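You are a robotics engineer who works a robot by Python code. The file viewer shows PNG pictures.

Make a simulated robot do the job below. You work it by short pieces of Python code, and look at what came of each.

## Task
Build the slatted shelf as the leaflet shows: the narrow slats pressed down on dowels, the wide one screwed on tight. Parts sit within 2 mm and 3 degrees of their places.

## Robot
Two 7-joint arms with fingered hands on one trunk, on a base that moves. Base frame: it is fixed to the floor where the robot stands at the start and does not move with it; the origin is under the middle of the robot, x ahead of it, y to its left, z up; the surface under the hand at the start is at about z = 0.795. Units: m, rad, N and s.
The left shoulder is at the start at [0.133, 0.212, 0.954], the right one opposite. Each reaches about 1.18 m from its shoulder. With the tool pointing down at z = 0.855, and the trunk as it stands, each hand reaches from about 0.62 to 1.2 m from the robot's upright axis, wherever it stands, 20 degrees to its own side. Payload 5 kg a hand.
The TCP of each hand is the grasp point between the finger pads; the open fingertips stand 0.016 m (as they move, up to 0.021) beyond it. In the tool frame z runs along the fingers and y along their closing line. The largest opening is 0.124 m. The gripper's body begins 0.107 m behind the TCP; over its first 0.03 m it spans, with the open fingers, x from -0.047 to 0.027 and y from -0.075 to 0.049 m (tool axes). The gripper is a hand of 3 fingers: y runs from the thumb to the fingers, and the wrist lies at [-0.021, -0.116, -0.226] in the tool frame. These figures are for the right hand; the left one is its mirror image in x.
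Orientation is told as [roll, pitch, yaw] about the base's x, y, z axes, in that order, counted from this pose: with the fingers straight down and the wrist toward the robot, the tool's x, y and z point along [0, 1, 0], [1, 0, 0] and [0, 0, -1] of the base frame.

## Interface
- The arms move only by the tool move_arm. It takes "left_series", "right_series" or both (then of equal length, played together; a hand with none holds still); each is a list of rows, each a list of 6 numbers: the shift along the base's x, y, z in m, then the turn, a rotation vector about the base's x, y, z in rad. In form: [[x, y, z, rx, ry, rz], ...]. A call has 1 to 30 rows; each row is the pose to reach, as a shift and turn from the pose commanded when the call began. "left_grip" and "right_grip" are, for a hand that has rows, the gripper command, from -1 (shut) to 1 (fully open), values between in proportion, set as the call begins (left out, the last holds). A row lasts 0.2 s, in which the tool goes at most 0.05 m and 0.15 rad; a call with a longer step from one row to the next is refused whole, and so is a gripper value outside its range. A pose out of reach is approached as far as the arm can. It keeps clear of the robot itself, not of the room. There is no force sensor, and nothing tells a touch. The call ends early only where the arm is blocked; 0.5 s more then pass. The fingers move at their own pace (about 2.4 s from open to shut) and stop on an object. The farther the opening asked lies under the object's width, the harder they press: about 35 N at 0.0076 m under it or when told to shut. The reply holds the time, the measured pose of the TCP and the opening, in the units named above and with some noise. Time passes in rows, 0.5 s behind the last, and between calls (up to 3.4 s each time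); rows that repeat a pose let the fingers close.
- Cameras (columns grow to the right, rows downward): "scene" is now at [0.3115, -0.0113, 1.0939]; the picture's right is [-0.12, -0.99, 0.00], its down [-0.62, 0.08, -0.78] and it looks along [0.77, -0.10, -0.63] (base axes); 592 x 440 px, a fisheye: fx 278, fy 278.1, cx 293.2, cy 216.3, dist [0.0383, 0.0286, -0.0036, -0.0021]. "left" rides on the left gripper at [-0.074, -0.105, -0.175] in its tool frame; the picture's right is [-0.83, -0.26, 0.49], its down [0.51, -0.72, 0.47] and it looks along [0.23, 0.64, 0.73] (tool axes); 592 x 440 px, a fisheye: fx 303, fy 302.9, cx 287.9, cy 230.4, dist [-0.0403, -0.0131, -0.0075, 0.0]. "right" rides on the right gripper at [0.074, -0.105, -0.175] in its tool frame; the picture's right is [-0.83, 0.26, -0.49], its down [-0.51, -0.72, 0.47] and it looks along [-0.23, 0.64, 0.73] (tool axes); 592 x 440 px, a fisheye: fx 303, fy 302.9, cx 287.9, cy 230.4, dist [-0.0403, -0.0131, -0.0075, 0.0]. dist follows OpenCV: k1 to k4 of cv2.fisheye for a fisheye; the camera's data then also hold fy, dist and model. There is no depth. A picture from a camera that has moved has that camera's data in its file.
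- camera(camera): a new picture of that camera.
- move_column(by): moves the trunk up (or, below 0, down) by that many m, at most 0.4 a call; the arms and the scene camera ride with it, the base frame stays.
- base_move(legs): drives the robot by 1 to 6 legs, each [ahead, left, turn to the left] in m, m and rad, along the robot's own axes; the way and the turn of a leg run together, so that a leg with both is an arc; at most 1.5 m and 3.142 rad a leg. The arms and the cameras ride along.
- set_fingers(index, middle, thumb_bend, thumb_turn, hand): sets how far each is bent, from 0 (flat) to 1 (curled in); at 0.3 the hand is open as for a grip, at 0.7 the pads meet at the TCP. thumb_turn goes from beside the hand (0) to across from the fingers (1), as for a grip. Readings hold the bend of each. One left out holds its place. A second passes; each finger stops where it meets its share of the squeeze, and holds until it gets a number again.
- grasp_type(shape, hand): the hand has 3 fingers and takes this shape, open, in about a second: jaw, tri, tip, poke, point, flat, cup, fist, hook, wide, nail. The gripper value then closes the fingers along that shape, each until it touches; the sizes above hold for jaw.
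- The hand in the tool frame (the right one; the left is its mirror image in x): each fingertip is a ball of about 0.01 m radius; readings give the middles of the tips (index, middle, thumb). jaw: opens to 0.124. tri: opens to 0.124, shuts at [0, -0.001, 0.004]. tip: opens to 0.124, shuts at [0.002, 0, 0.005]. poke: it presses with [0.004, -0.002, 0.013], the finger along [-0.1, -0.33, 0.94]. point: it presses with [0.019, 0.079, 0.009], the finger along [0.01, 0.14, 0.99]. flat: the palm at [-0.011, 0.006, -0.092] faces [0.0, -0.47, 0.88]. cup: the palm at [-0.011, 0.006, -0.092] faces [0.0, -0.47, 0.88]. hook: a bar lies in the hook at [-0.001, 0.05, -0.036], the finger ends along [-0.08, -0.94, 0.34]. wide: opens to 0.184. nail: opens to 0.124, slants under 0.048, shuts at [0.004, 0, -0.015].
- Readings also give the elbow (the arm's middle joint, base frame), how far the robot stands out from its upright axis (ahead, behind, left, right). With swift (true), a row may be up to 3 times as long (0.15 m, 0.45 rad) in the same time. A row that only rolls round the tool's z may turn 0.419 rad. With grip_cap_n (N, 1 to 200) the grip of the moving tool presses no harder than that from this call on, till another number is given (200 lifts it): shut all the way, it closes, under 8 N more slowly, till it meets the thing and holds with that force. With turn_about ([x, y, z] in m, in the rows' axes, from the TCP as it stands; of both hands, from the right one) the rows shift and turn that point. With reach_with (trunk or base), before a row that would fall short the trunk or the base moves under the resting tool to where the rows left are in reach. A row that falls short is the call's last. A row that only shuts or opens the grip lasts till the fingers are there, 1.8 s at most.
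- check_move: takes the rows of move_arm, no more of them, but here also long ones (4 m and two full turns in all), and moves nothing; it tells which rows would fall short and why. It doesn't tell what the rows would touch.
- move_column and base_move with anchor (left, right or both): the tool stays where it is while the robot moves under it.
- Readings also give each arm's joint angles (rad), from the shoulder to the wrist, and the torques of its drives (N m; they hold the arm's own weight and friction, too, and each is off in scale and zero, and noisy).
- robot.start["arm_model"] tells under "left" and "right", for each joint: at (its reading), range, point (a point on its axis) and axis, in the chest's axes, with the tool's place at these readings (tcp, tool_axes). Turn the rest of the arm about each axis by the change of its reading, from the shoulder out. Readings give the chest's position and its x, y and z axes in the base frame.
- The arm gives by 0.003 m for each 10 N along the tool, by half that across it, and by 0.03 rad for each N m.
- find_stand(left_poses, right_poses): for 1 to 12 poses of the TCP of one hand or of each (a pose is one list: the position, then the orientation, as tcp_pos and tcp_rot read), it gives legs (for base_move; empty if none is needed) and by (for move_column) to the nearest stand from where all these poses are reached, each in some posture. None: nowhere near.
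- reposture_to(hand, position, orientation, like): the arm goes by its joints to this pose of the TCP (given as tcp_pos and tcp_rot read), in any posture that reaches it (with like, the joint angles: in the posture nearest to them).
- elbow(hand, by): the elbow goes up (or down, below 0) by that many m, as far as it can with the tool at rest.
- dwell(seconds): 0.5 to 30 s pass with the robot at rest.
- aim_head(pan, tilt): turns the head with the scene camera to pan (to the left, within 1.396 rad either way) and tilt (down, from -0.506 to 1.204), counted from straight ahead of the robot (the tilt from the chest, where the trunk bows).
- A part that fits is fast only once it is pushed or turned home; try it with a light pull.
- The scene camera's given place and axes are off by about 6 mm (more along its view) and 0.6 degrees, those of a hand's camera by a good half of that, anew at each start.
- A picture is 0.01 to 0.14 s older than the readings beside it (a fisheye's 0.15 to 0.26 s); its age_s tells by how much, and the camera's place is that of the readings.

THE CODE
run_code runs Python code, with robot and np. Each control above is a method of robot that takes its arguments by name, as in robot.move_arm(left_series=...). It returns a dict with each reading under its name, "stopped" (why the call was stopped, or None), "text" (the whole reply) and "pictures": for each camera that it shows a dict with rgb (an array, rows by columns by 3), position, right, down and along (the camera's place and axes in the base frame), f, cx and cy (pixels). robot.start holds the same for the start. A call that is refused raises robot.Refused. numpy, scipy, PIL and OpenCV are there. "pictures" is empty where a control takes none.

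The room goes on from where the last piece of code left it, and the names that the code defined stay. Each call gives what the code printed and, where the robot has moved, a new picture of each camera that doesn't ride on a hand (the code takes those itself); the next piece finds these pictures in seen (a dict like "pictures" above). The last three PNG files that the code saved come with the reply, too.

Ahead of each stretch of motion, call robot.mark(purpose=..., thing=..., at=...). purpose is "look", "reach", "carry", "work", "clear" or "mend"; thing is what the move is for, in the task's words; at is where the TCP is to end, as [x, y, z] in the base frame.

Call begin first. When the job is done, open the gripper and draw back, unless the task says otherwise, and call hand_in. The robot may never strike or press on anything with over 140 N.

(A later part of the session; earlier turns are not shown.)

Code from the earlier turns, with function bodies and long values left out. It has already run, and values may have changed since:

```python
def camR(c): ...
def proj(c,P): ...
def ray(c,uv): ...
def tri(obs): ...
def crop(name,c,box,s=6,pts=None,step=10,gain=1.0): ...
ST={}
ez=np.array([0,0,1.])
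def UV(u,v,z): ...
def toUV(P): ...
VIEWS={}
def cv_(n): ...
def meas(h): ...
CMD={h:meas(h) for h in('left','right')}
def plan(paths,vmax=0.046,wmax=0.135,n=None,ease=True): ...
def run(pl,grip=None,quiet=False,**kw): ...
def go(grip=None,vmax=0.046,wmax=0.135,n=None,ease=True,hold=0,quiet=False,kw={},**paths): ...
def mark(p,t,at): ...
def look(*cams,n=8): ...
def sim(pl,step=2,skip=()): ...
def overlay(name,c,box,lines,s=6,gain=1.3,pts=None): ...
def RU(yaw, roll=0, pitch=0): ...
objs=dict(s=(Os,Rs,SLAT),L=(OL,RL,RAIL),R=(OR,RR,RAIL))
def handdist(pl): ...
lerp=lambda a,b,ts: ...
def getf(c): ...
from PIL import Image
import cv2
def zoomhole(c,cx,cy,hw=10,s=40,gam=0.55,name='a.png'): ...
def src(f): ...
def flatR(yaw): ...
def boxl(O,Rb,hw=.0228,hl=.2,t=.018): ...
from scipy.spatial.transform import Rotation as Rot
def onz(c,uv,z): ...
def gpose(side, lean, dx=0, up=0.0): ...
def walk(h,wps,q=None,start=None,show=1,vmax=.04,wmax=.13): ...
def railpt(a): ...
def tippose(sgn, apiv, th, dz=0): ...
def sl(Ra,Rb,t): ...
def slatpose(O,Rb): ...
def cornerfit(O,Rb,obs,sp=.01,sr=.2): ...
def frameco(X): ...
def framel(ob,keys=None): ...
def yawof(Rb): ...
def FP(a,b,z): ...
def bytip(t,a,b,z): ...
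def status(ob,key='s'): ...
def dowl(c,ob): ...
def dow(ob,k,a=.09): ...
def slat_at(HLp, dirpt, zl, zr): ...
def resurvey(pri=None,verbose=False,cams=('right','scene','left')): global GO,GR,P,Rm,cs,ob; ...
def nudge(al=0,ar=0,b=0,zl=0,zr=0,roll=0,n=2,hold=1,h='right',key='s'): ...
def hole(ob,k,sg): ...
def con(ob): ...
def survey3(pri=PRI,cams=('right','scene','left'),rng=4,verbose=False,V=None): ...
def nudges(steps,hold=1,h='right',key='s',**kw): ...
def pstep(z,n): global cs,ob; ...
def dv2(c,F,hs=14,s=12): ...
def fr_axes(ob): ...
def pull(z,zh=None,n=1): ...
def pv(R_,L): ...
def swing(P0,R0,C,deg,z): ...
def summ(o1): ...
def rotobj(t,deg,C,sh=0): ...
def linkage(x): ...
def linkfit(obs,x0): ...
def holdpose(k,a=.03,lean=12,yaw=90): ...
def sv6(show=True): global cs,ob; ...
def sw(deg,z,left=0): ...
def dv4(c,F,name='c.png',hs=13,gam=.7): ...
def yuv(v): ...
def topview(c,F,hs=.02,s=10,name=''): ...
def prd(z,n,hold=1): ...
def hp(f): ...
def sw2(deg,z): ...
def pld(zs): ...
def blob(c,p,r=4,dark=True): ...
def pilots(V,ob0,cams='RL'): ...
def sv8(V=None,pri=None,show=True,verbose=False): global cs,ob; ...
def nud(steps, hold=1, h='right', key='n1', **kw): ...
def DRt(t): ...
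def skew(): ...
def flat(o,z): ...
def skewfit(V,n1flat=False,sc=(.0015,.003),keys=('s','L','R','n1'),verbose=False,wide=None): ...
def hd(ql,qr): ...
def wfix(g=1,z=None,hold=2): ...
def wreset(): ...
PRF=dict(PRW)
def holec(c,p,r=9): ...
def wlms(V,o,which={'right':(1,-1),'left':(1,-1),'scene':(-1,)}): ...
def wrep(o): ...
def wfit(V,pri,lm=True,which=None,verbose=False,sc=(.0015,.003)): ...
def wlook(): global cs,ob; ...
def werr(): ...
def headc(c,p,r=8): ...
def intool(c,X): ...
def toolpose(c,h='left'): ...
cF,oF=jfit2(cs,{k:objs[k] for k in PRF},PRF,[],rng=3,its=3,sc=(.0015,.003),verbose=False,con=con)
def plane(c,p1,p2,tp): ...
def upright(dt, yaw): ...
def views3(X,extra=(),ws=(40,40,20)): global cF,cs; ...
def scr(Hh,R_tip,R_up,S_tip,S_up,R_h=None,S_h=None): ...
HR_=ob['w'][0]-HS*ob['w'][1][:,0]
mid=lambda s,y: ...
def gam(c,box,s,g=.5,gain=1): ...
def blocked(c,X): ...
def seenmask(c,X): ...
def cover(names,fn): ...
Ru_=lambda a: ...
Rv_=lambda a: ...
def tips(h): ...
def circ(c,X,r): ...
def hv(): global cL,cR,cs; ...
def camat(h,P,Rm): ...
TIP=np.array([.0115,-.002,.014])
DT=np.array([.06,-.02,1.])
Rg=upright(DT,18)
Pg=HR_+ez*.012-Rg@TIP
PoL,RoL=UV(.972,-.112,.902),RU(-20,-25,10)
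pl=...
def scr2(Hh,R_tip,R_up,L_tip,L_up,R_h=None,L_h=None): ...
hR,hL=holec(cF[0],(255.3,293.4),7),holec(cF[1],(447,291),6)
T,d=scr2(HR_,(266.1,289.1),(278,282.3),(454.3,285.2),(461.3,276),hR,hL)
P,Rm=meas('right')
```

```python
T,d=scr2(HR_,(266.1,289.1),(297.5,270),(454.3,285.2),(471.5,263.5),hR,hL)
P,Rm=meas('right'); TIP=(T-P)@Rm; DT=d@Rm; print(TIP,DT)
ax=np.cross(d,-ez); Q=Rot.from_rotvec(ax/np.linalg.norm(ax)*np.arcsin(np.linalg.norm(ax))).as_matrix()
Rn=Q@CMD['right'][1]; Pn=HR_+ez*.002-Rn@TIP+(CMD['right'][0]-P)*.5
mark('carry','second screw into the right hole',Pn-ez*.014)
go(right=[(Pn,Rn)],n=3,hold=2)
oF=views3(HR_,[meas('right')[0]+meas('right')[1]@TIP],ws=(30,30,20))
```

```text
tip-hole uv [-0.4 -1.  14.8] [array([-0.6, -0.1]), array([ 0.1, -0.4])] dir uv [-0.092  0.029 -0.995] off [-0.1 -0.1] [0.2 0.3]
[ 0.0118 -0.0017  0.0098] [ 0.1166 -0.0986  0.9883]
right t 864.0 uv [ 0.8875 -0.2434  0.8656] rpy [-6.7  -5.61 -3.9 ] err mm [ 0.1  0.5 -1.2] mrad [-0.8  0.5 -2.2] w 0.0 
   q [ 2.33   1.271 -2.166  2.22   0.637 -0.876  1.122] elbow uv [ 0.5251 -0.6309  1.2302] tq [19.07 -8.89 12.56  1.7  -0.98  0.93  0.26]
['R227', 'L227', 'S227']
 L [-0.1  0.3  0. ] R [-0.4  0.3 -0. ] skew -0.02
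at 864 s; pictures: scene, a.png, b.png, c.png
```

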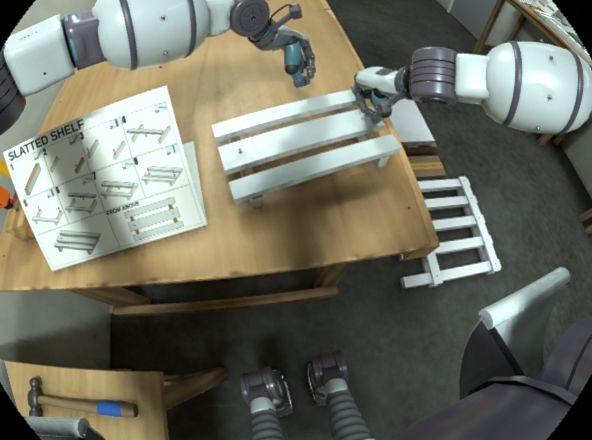

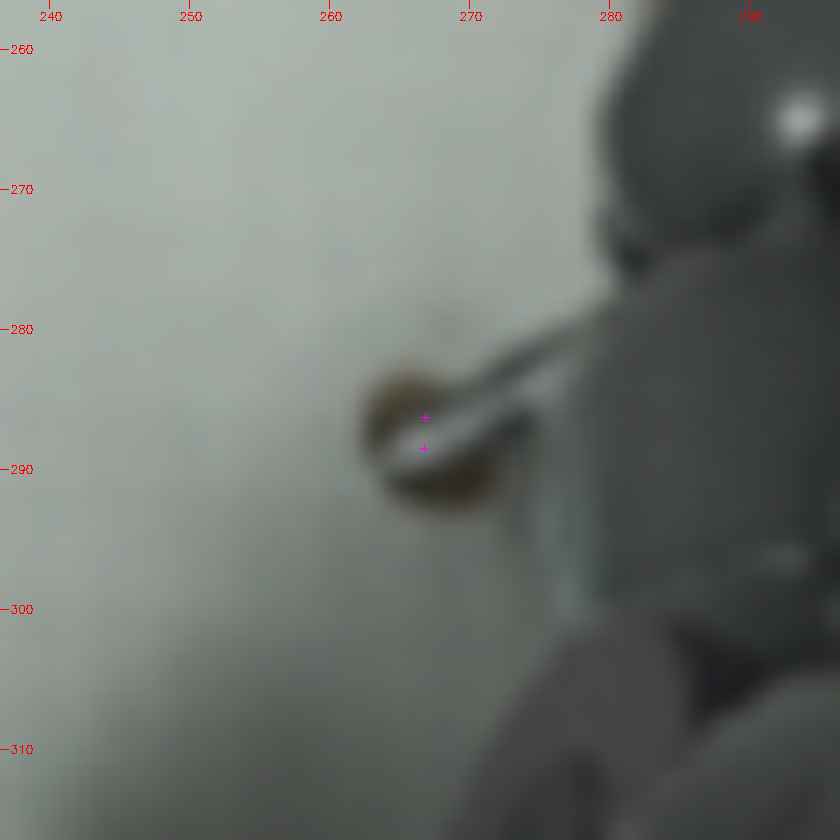

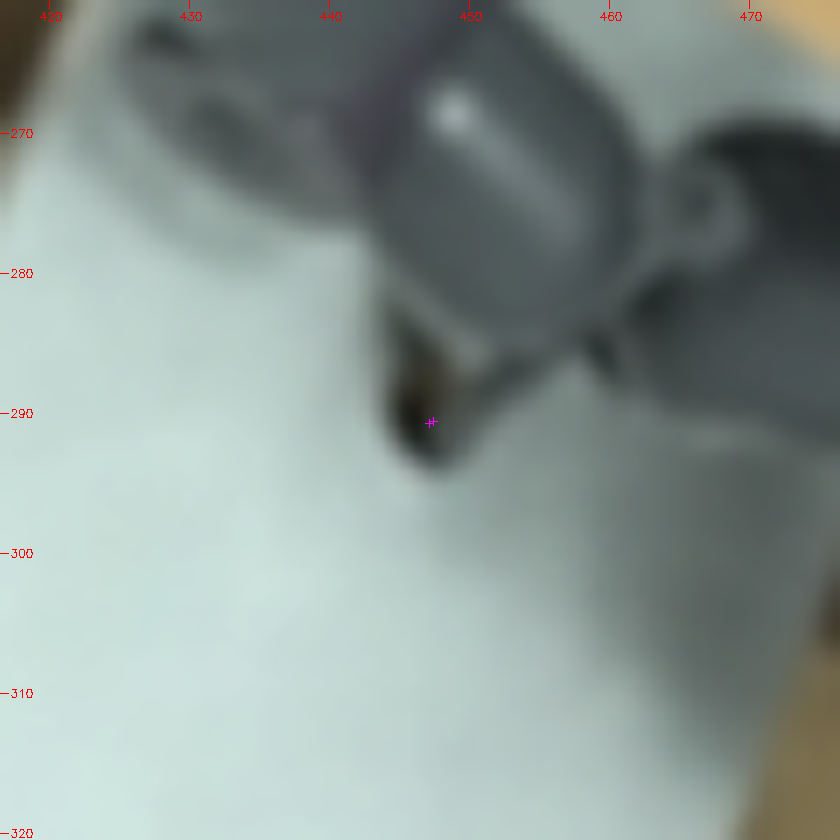

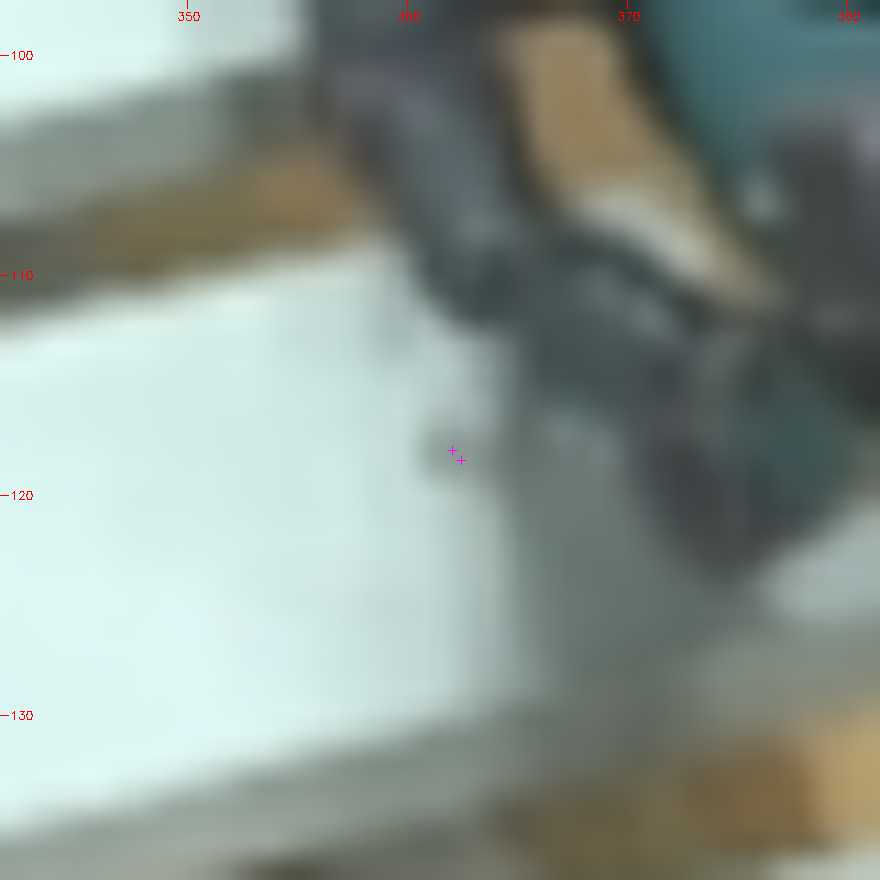

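```python
Hd,r=tri([(cF[0],np.array([297.5,270])),(cF[1],np.array([466.3,275.]))]); print(toUV(Hd-HR_)*1e3,r)
for lt in[(447.8,292),(447,293),(448.8,291.5)]: scr2(HR_,(266.1,289.1),(297.5,270),lt,(466.3,275),np.array([267.0,288.2]),hL)
overlay('a.png',cF[1],(435,262,480,302),[np.array([HR_,HR_+ez*.04]),HR_+.004*np.array([[np.cos(t),np.sin(t),0] for t in np.linspace(0,6.3,30)])],s=20,gain=1.9)
overlay('b.png',cF[0],(255,255,310,300),[np.array([HR_,HR_+ez*.04]),HR_+.004*np.array([[np.cos(t),np.sin(t),0] for t in np.linspace(0,6.3,30)])],s=18,gain=2.2)
```

```text
[-1.264  -0.1488 37.4211] [array([1. , 0.2]), array([-0.3,  0.7])]
tip-hole uv [-1.3  0.2 -0. ] [array([-0.1, -0. ]), array([ 0. , -0.1])] dir uv [-0.009 -0.    -1.   ] off [-0.2  0.3] [ 0.4 -0.3]
tip-hole uv [-1.1  0.6 -0.7] [array([-0.9, -0.2]), array([ 0.3, -0.7])] dir uv [-0.014  0.001 -1.   ] off [-0.2  0.3] [ 0.4 -0.3]
tip-hole uv [-1.8  0.   0.9] [array([0.4, 0.1]), array([-0.1,  0.3])] dir uv [-0.016  0.002 -1.   ] off [-0.2  0.3] [ 0.4 -0.3]
at 864 s; pictures: a.png, b.png
```

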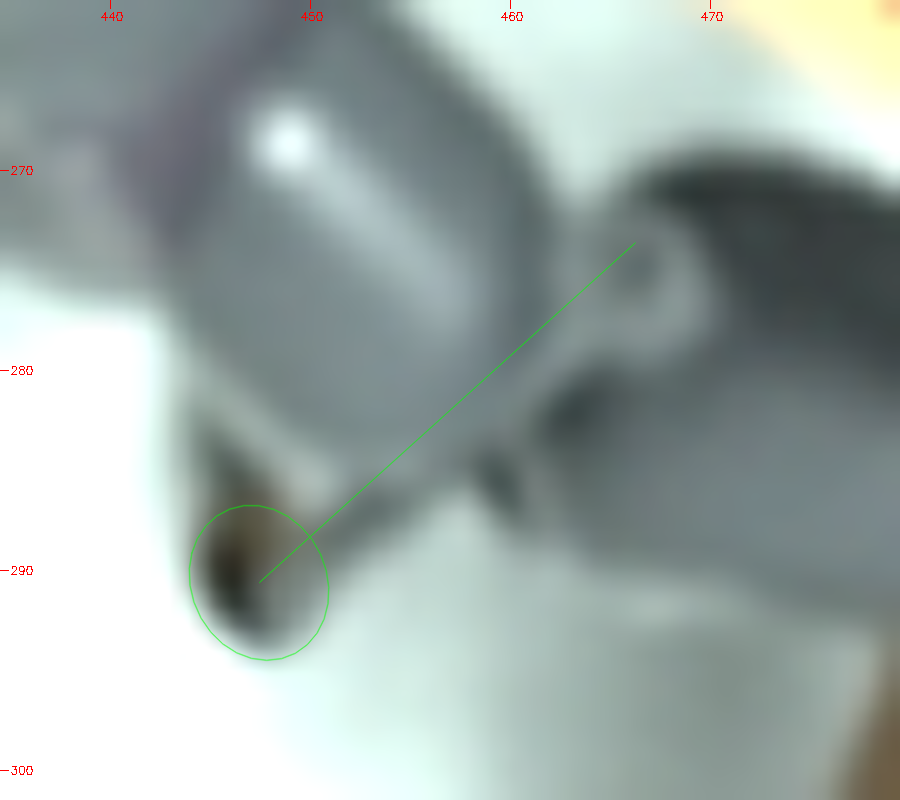

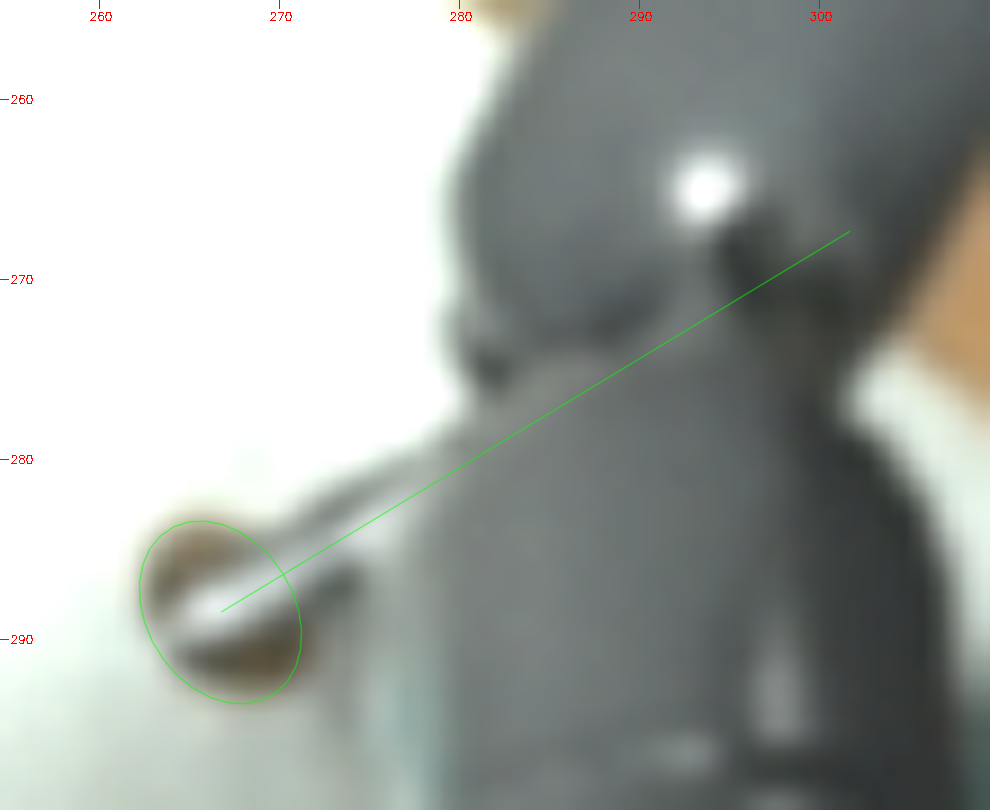

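```python
P0,R0=CMD['right']; s_=UV(.0015,-.0002,0)
run({'right':[(P0+s_*.8-ez*.0005,R0),(P0+s_-ez*.002,R0),(P0+s_-ez*.005,R0),(P0+s_-ez*.008,R0),(P0+s_-ez*.011,R0),(P0+s_-ez*.011,R0),(P0+s_-ez*.011,R0)]})
cs=look('right','left','scene'); cF,oF=jfit2(cs,{k:objs[k] for k in PRF},PRF,[],rng=3,its=3,sc=(.0015,.003),verbose=False,con=con); print(wrep(oF))
def hv2(Hh,top=.03):
    ring=Hh+.004*np.array([[np.cos(t),np.sin(t),0] for t in np.linspace(0,6.3,30)])
    for c,nm,w,g in((cF[0],'a',28,2),(cF[1],'b',24,1.7)):
        m=proj(c,(Hh+ez*top/2)[None])[0].round().astype(int); overlay(nm+'.png',c,(m[0]-w,m[1]-w,m[0]+w,m[1]+w),[np.array([Hh,Hh+ez*top]),ring],s=900//(2*w),gain=g)
hv2(HR_,.0275); print(ST['right_fingertips'])
```

```text
right t 865.5 uv [ 0.8896 -0.2434  0.8559] rpy [-6.7  -5.61 -3.9 ] err mm [0.8 0.7 0.1] mrad [-0.8  0.5 -2.2] w 0.0 
   q [ 2.307  1.264 -2.164  2.208  0.616 -0.866  1.134] elbow uv [ 0.5307 -0.6242  1.227 ] tq [18.38 -9.04 12.17  2.31 -1.21  0.83  0.2 ]
['R228', 'L228', 'S228']
 L [-0.1  0.4  0. ] R [-0.2  0.4 -0. ] skew -0.01
[[0.0059, 0.0076, -0.0147], [-0.0136, -0.0031, -0.0706], [0.0036, -0.0098, -0.0174]]
at 866 s; pictures: scene, a.png, b.png
```

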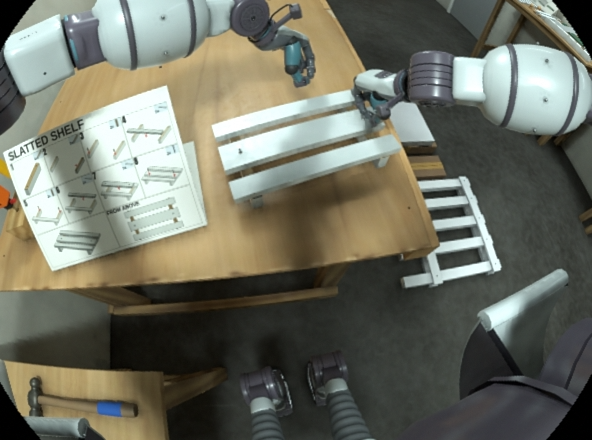

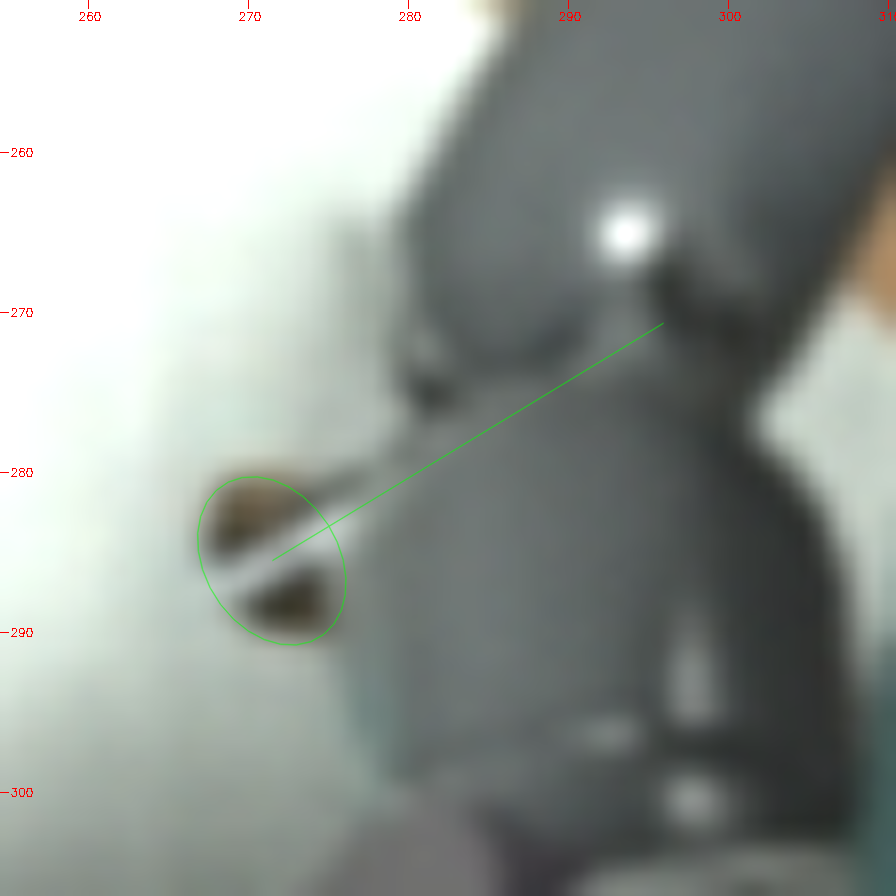

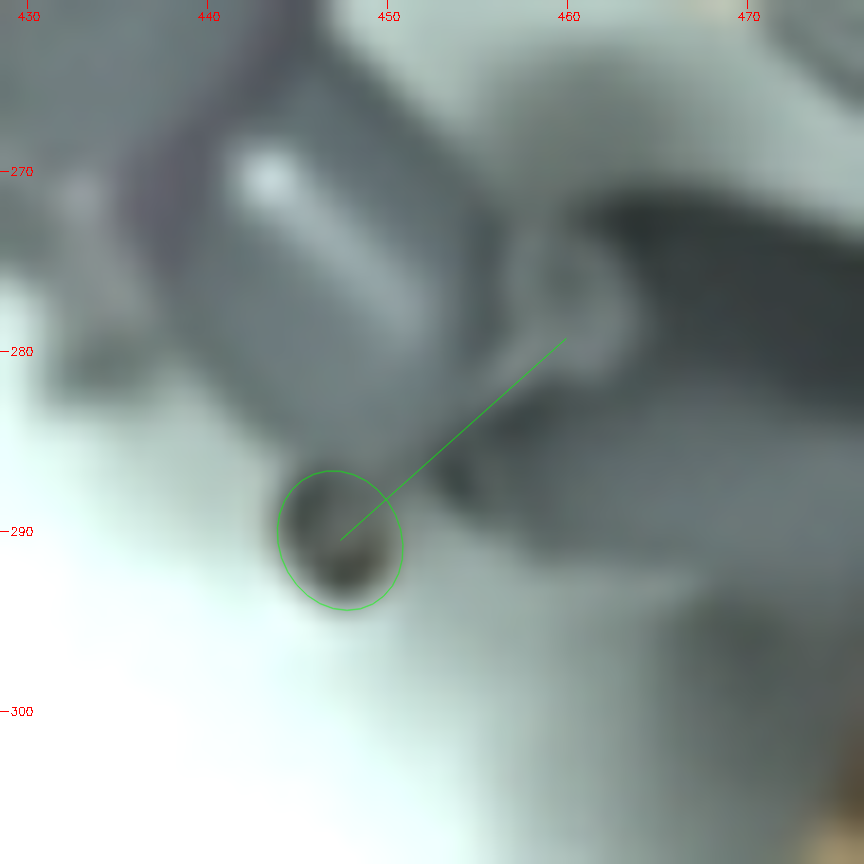

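```python
print(ST['left_fingertips'])
P0,R0=CMD['right']; s_=UV(-.0008,0,0)
mark('clear','second screw',P0+ez*.04)
run({'right':[(P0+s_-ez*.001,R0),(P0+s_-ez*.001,R0),(P0+s_,R0),(P0+s_+ez*.003,R0),(P0+s_+ez*.010,R0),(P0+s_+ez*.022,R0),(P0+s_+ez*.034,R0),(P0+s_+ez*.04,R0),(P0+s_+ez*.04,R0)]},{'right':2*.022/.124-1})
cs=look('right','left','scene'); cF,oF=jfit2(cs,{k:objs[k] for k in PRF},PRF,[],rng=3,its=3,sc=(.0015,.003),verbose=False,con=con); print(wrep(oF))
hv2(HR_,.0195)
```

```text
[[-0.0056, 0.0192, -0.0136], [0.0129, -0.0042, -0.0573], [-0.0031, -0.0203, -0.0169]]
right t 867.5 uv [ 0.8886 -0.2451  0.8961] rpy [-6.7  -5.61 -3.9 ] err mm [ 0.5 -1.   0.3] mrad [-0.8  0.5 -2.2] w 0.0227 
   q [ 2.361  1.29  -2.122  2.232  0.721 -0.908  1.056] elbow uv [ 0.5185 -0.6368  1.232 ] tq [ 18.03 -12.13  13.39   1.11  -1.02   0.7    0.2 ]
['R229', 'L229', 'S229']
 L [-0.2  0.3  0. ] R [-0.1  0.3 -0. ] skew 0.05
at 868 s; pictures: scene, a.png, b.png
```

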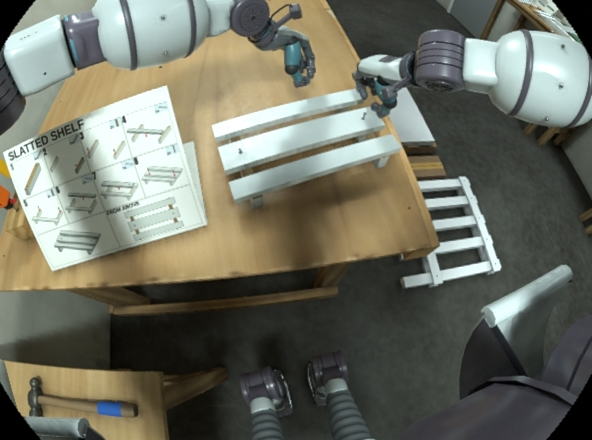

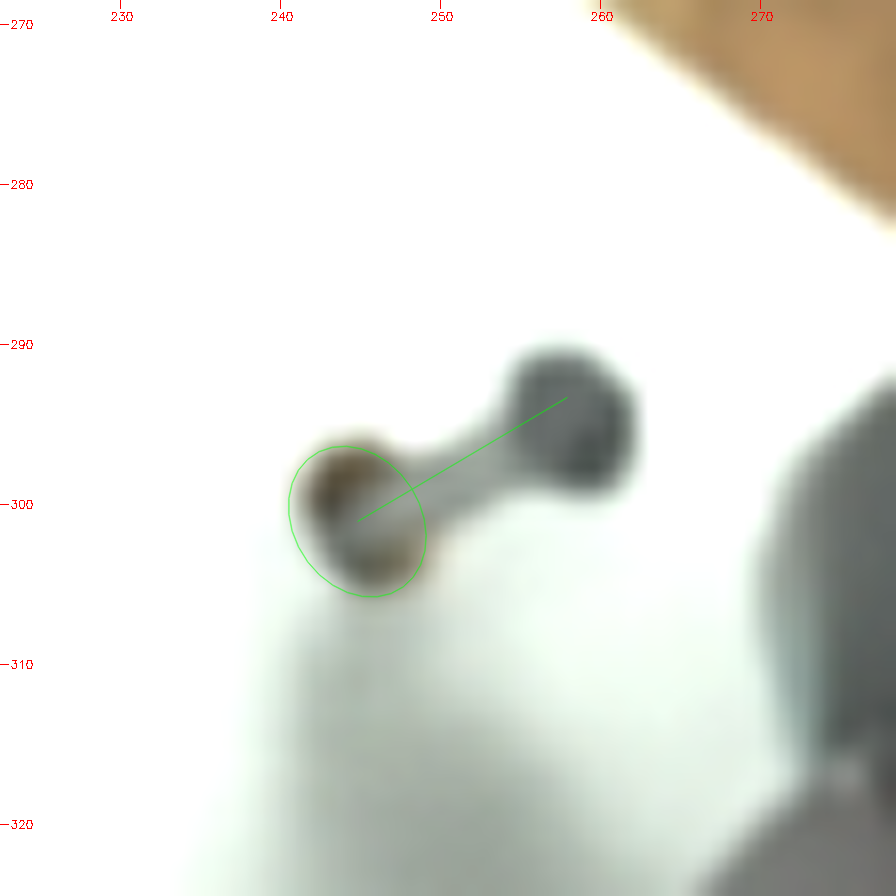

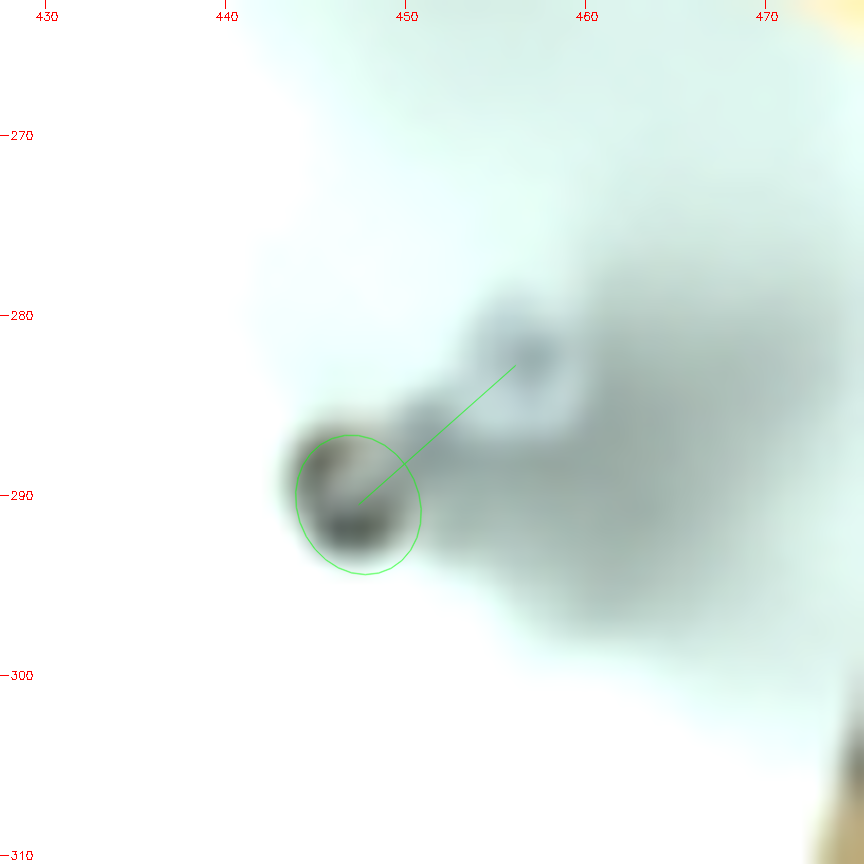

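```python
OT=UV(.742,.681,1.022)
rows_=[]
for n,v in VIEWS.items():
    c=v; q=(OT-ez*.07-np.array(c['position']))@camR(c); th=np.rad2deg(np.arctan2(np.hypot(q[0],q[1]),q[2])); p=proj(c,(OT-ez*.07)[None])[0]
    if th<62 and 10<p[0]<582 and 10<p[1]<430 and np.linalg.norm(q)<.62 and n[0]!='S': rows_.append((round(np.linalg.norm(q),3),n,np.round(p),np.round(toUV(c['position']),2)))
for r in sorted(rows_,key=lambda r:r[0])[:30]: print(r)
crop('a.png',VIEWS['L213'],(0,0,592,440),2,step=50,gain=1.2);crop('b.png',VIEWS['L0'],(0,0,592,440),2,step=50,gain=1.2);crop('c.png',VIEWS['L189'],(0,0,592,440),2,step=50,gain=1.2);
```

```text
(np.float64(0.286), 'L84', array([ 30., 329.]), array([0.99, 0.54, 1.  ]))
(np.float64(0.29), 'L83', array([ 47., 337.]), array([0.99, 0.54, 1.02]))
(np.float64(0.294), 'L85', array([ 64., 344.]), array([0.99, 0.54, 1.04]))
(np.float64(0.404), 'L0', array([264., 258.]), array([0.57, 0.46, 1.25]))
(np.float64(0.408), 'L213', array([242.,  49.]), array([1.12, 0.56, 1.05]))
(np.float64(0.495), 'L195', array([162., 429.]), array([0.96, 0.35, 1.25]))
(np.float64(0.582), 'L212', array([164., 258.]), array([1.01, 0.26, 1.25]))
(np.float64(0.61), 'L1', array([333., 307.]), array([0.57, 0.46, 1.5 ]))
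at 868 s; pictures: a.png, b.png, c.png
```

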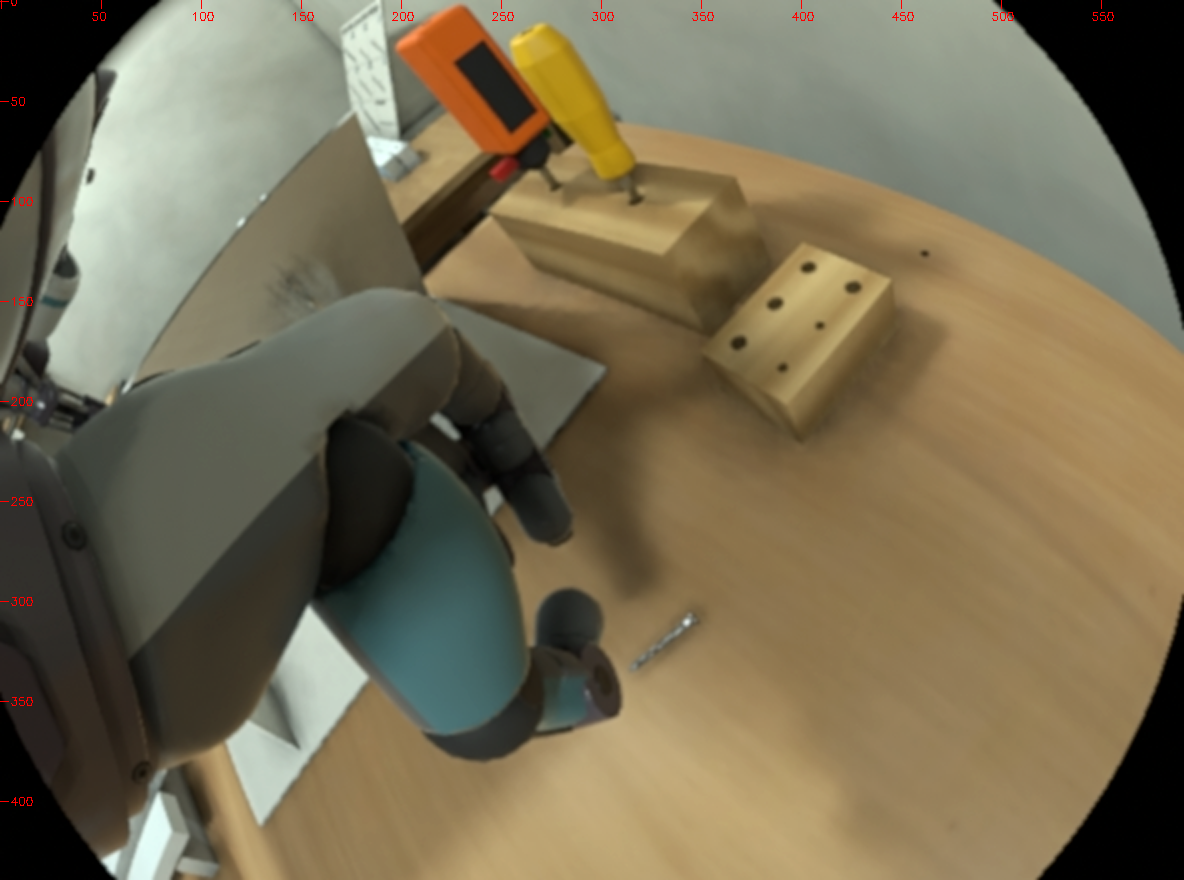

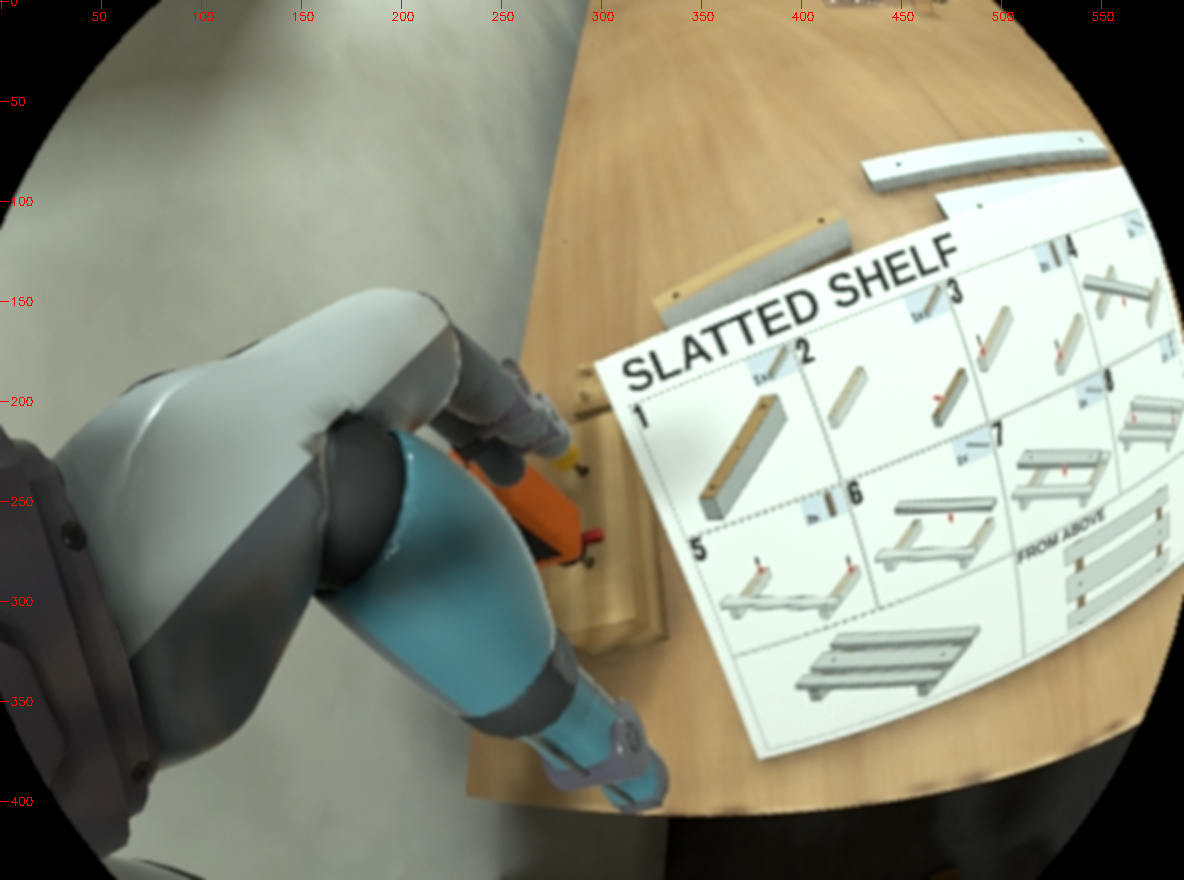

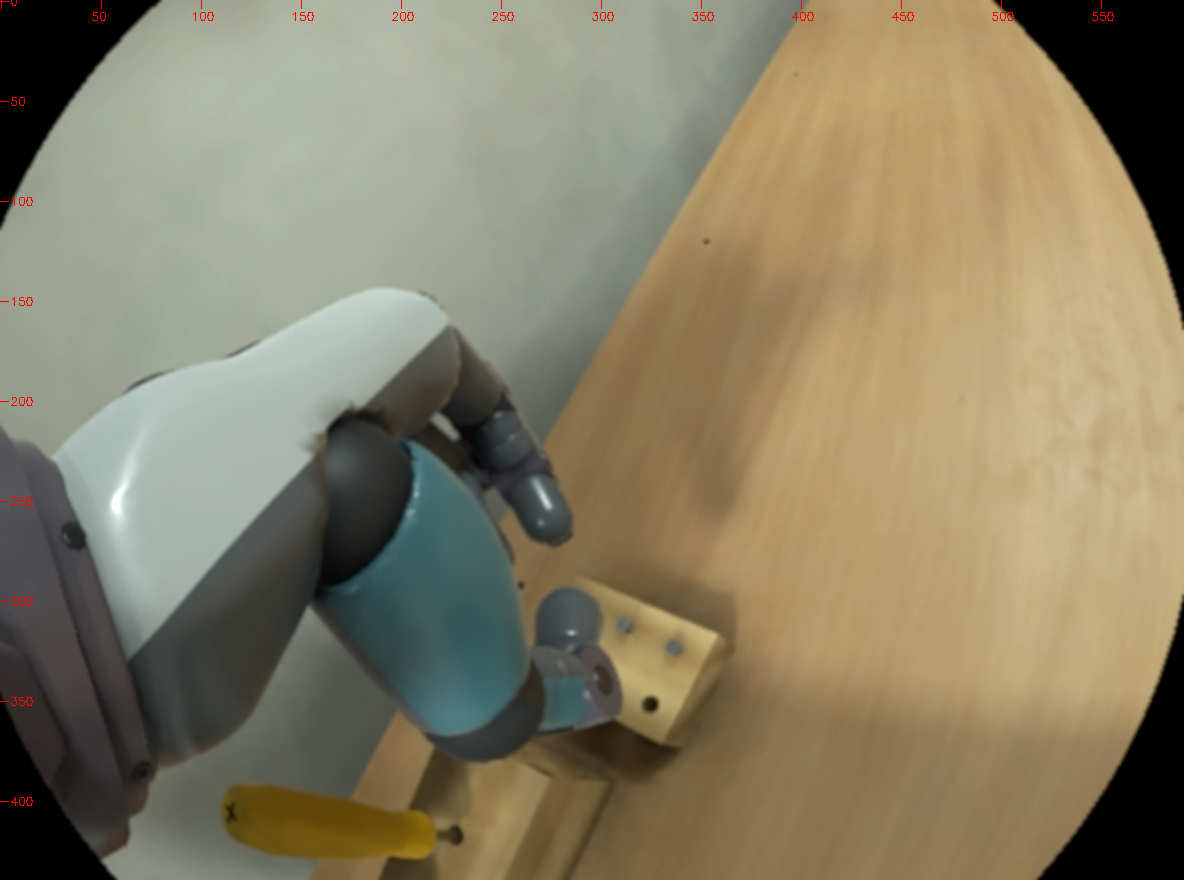

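```python
crop('a.png',VIEWS['L213'],(190,0,340,120),8,gain=1.4);crop('b.png',VIEWS['L84'],(0,240,170,440),5,gain=1.4);crop('c.png',VIEWS['L85'],(0,240,200,440),5,gain=1.4);
for n,v in VIEWS.items():
    if n[0]=='S':
        p=proj(v,(OT-ez*.07)[None])[0]
        if 30<p[0]<560: print(n,np.round(p),np.round(toUV(v['position']),2),end=' | ')
print([k for k in ST])
```

```text
S0 [106. 108.] [0.29 0.11 1.09] | S1 [144. 185.] [0.22 0.08 1.36] | ['stopped', 'clock', 'left_tcp_pos', 'left_tcp_rot', 'left_width', 'left_shape', 'left_bend', 'left_fingertips', 'left_joint angles', 'left_joint torques', 'left_elbow', 'right_tcp_pos', 'right_tcp_rot', 'right_width', 'right_shape', 'right_bend', 'right_fingertips', 'right_joint angles', 'right_joint torques', 'right_elbow', "right joints allow a turn about the tool's z of", 'trunk travel left (down, up)', 'robot x, y, heading', 'stands out', 'chest position', 'chest axes', 'head pan, tilt']
at 868 s; pictures: a.png, b.png, c.png
```

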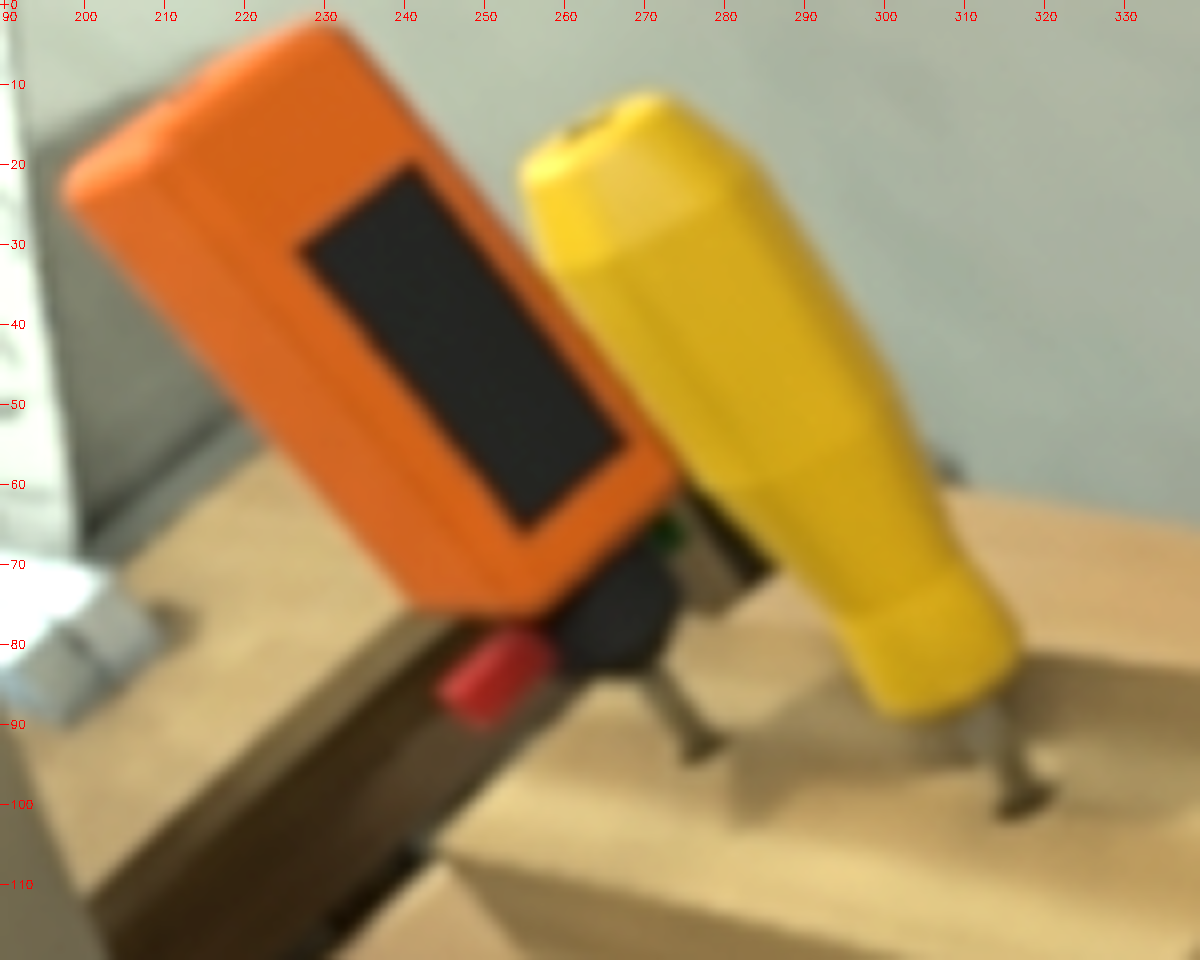

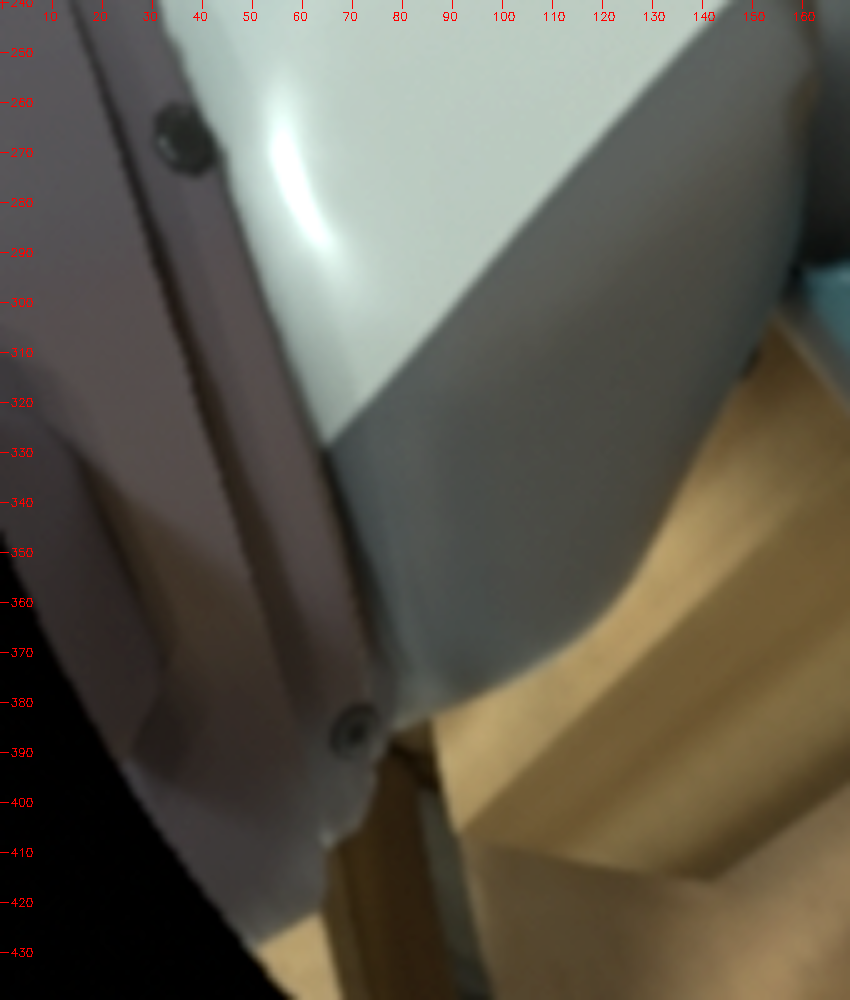

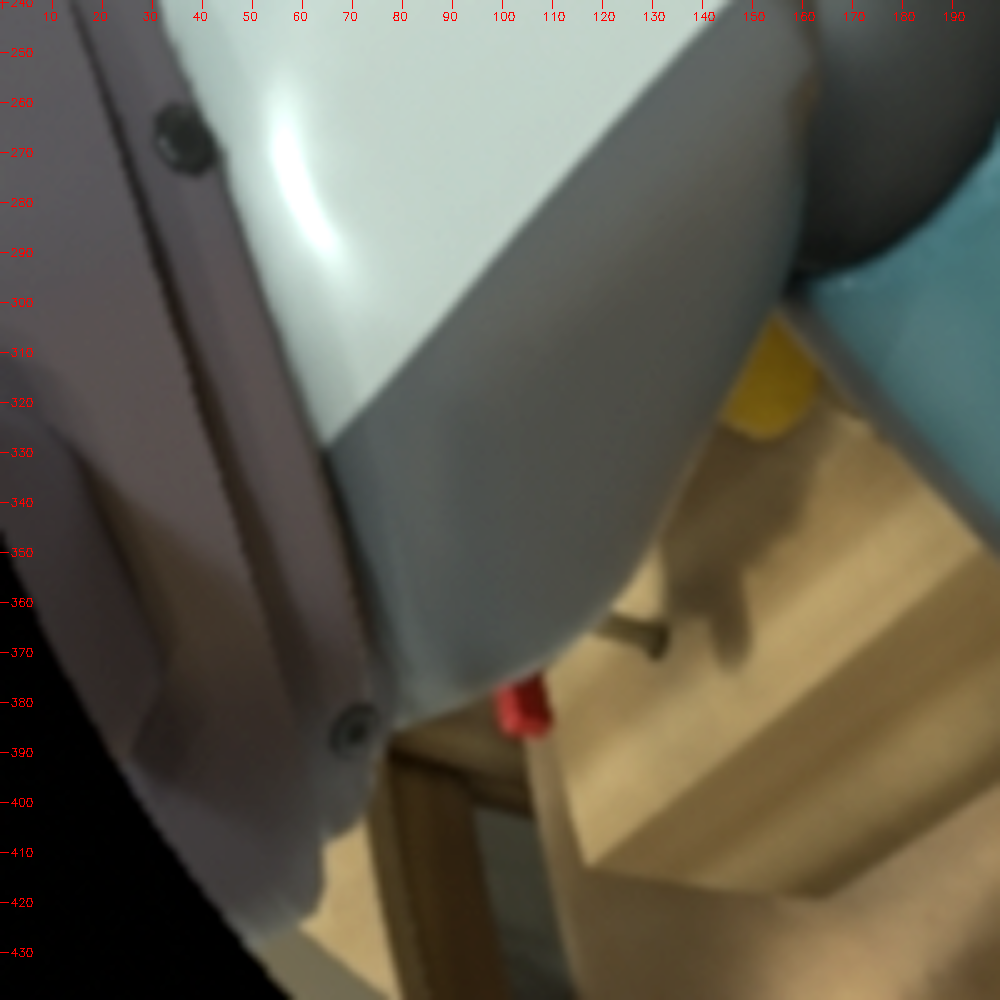

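```python
ims=[]
for n,w in(('L0',60),('L1',40),('S0',40),('S1',40),('L212',50),('L195',50)):
    c=cv_(n); m=proj(c,(OT-ez*.1)[None])[0].round().astype(int); m=np.clip(m,[w,w],[592-w,440-w])
    ims.append(cv2.resize(crop(None,c,(m[0]-w,m[1]-w,m[0]+w,m[1]+w),600//(2*w),gain=1.3,pts=proj(c,np.array([OT,OT-ez*.12]))),(600,600)))
Image.fromarray(np.hstack(ims[:2])).save('a.png');Image.fromarray(np.hstack(ims[2:4])).save('b.png');Image.fromarray(np.hstack(ims[4:])).save('c.png')
```

```text
at 868 s; pictures: a.png, b.png, c.png
```

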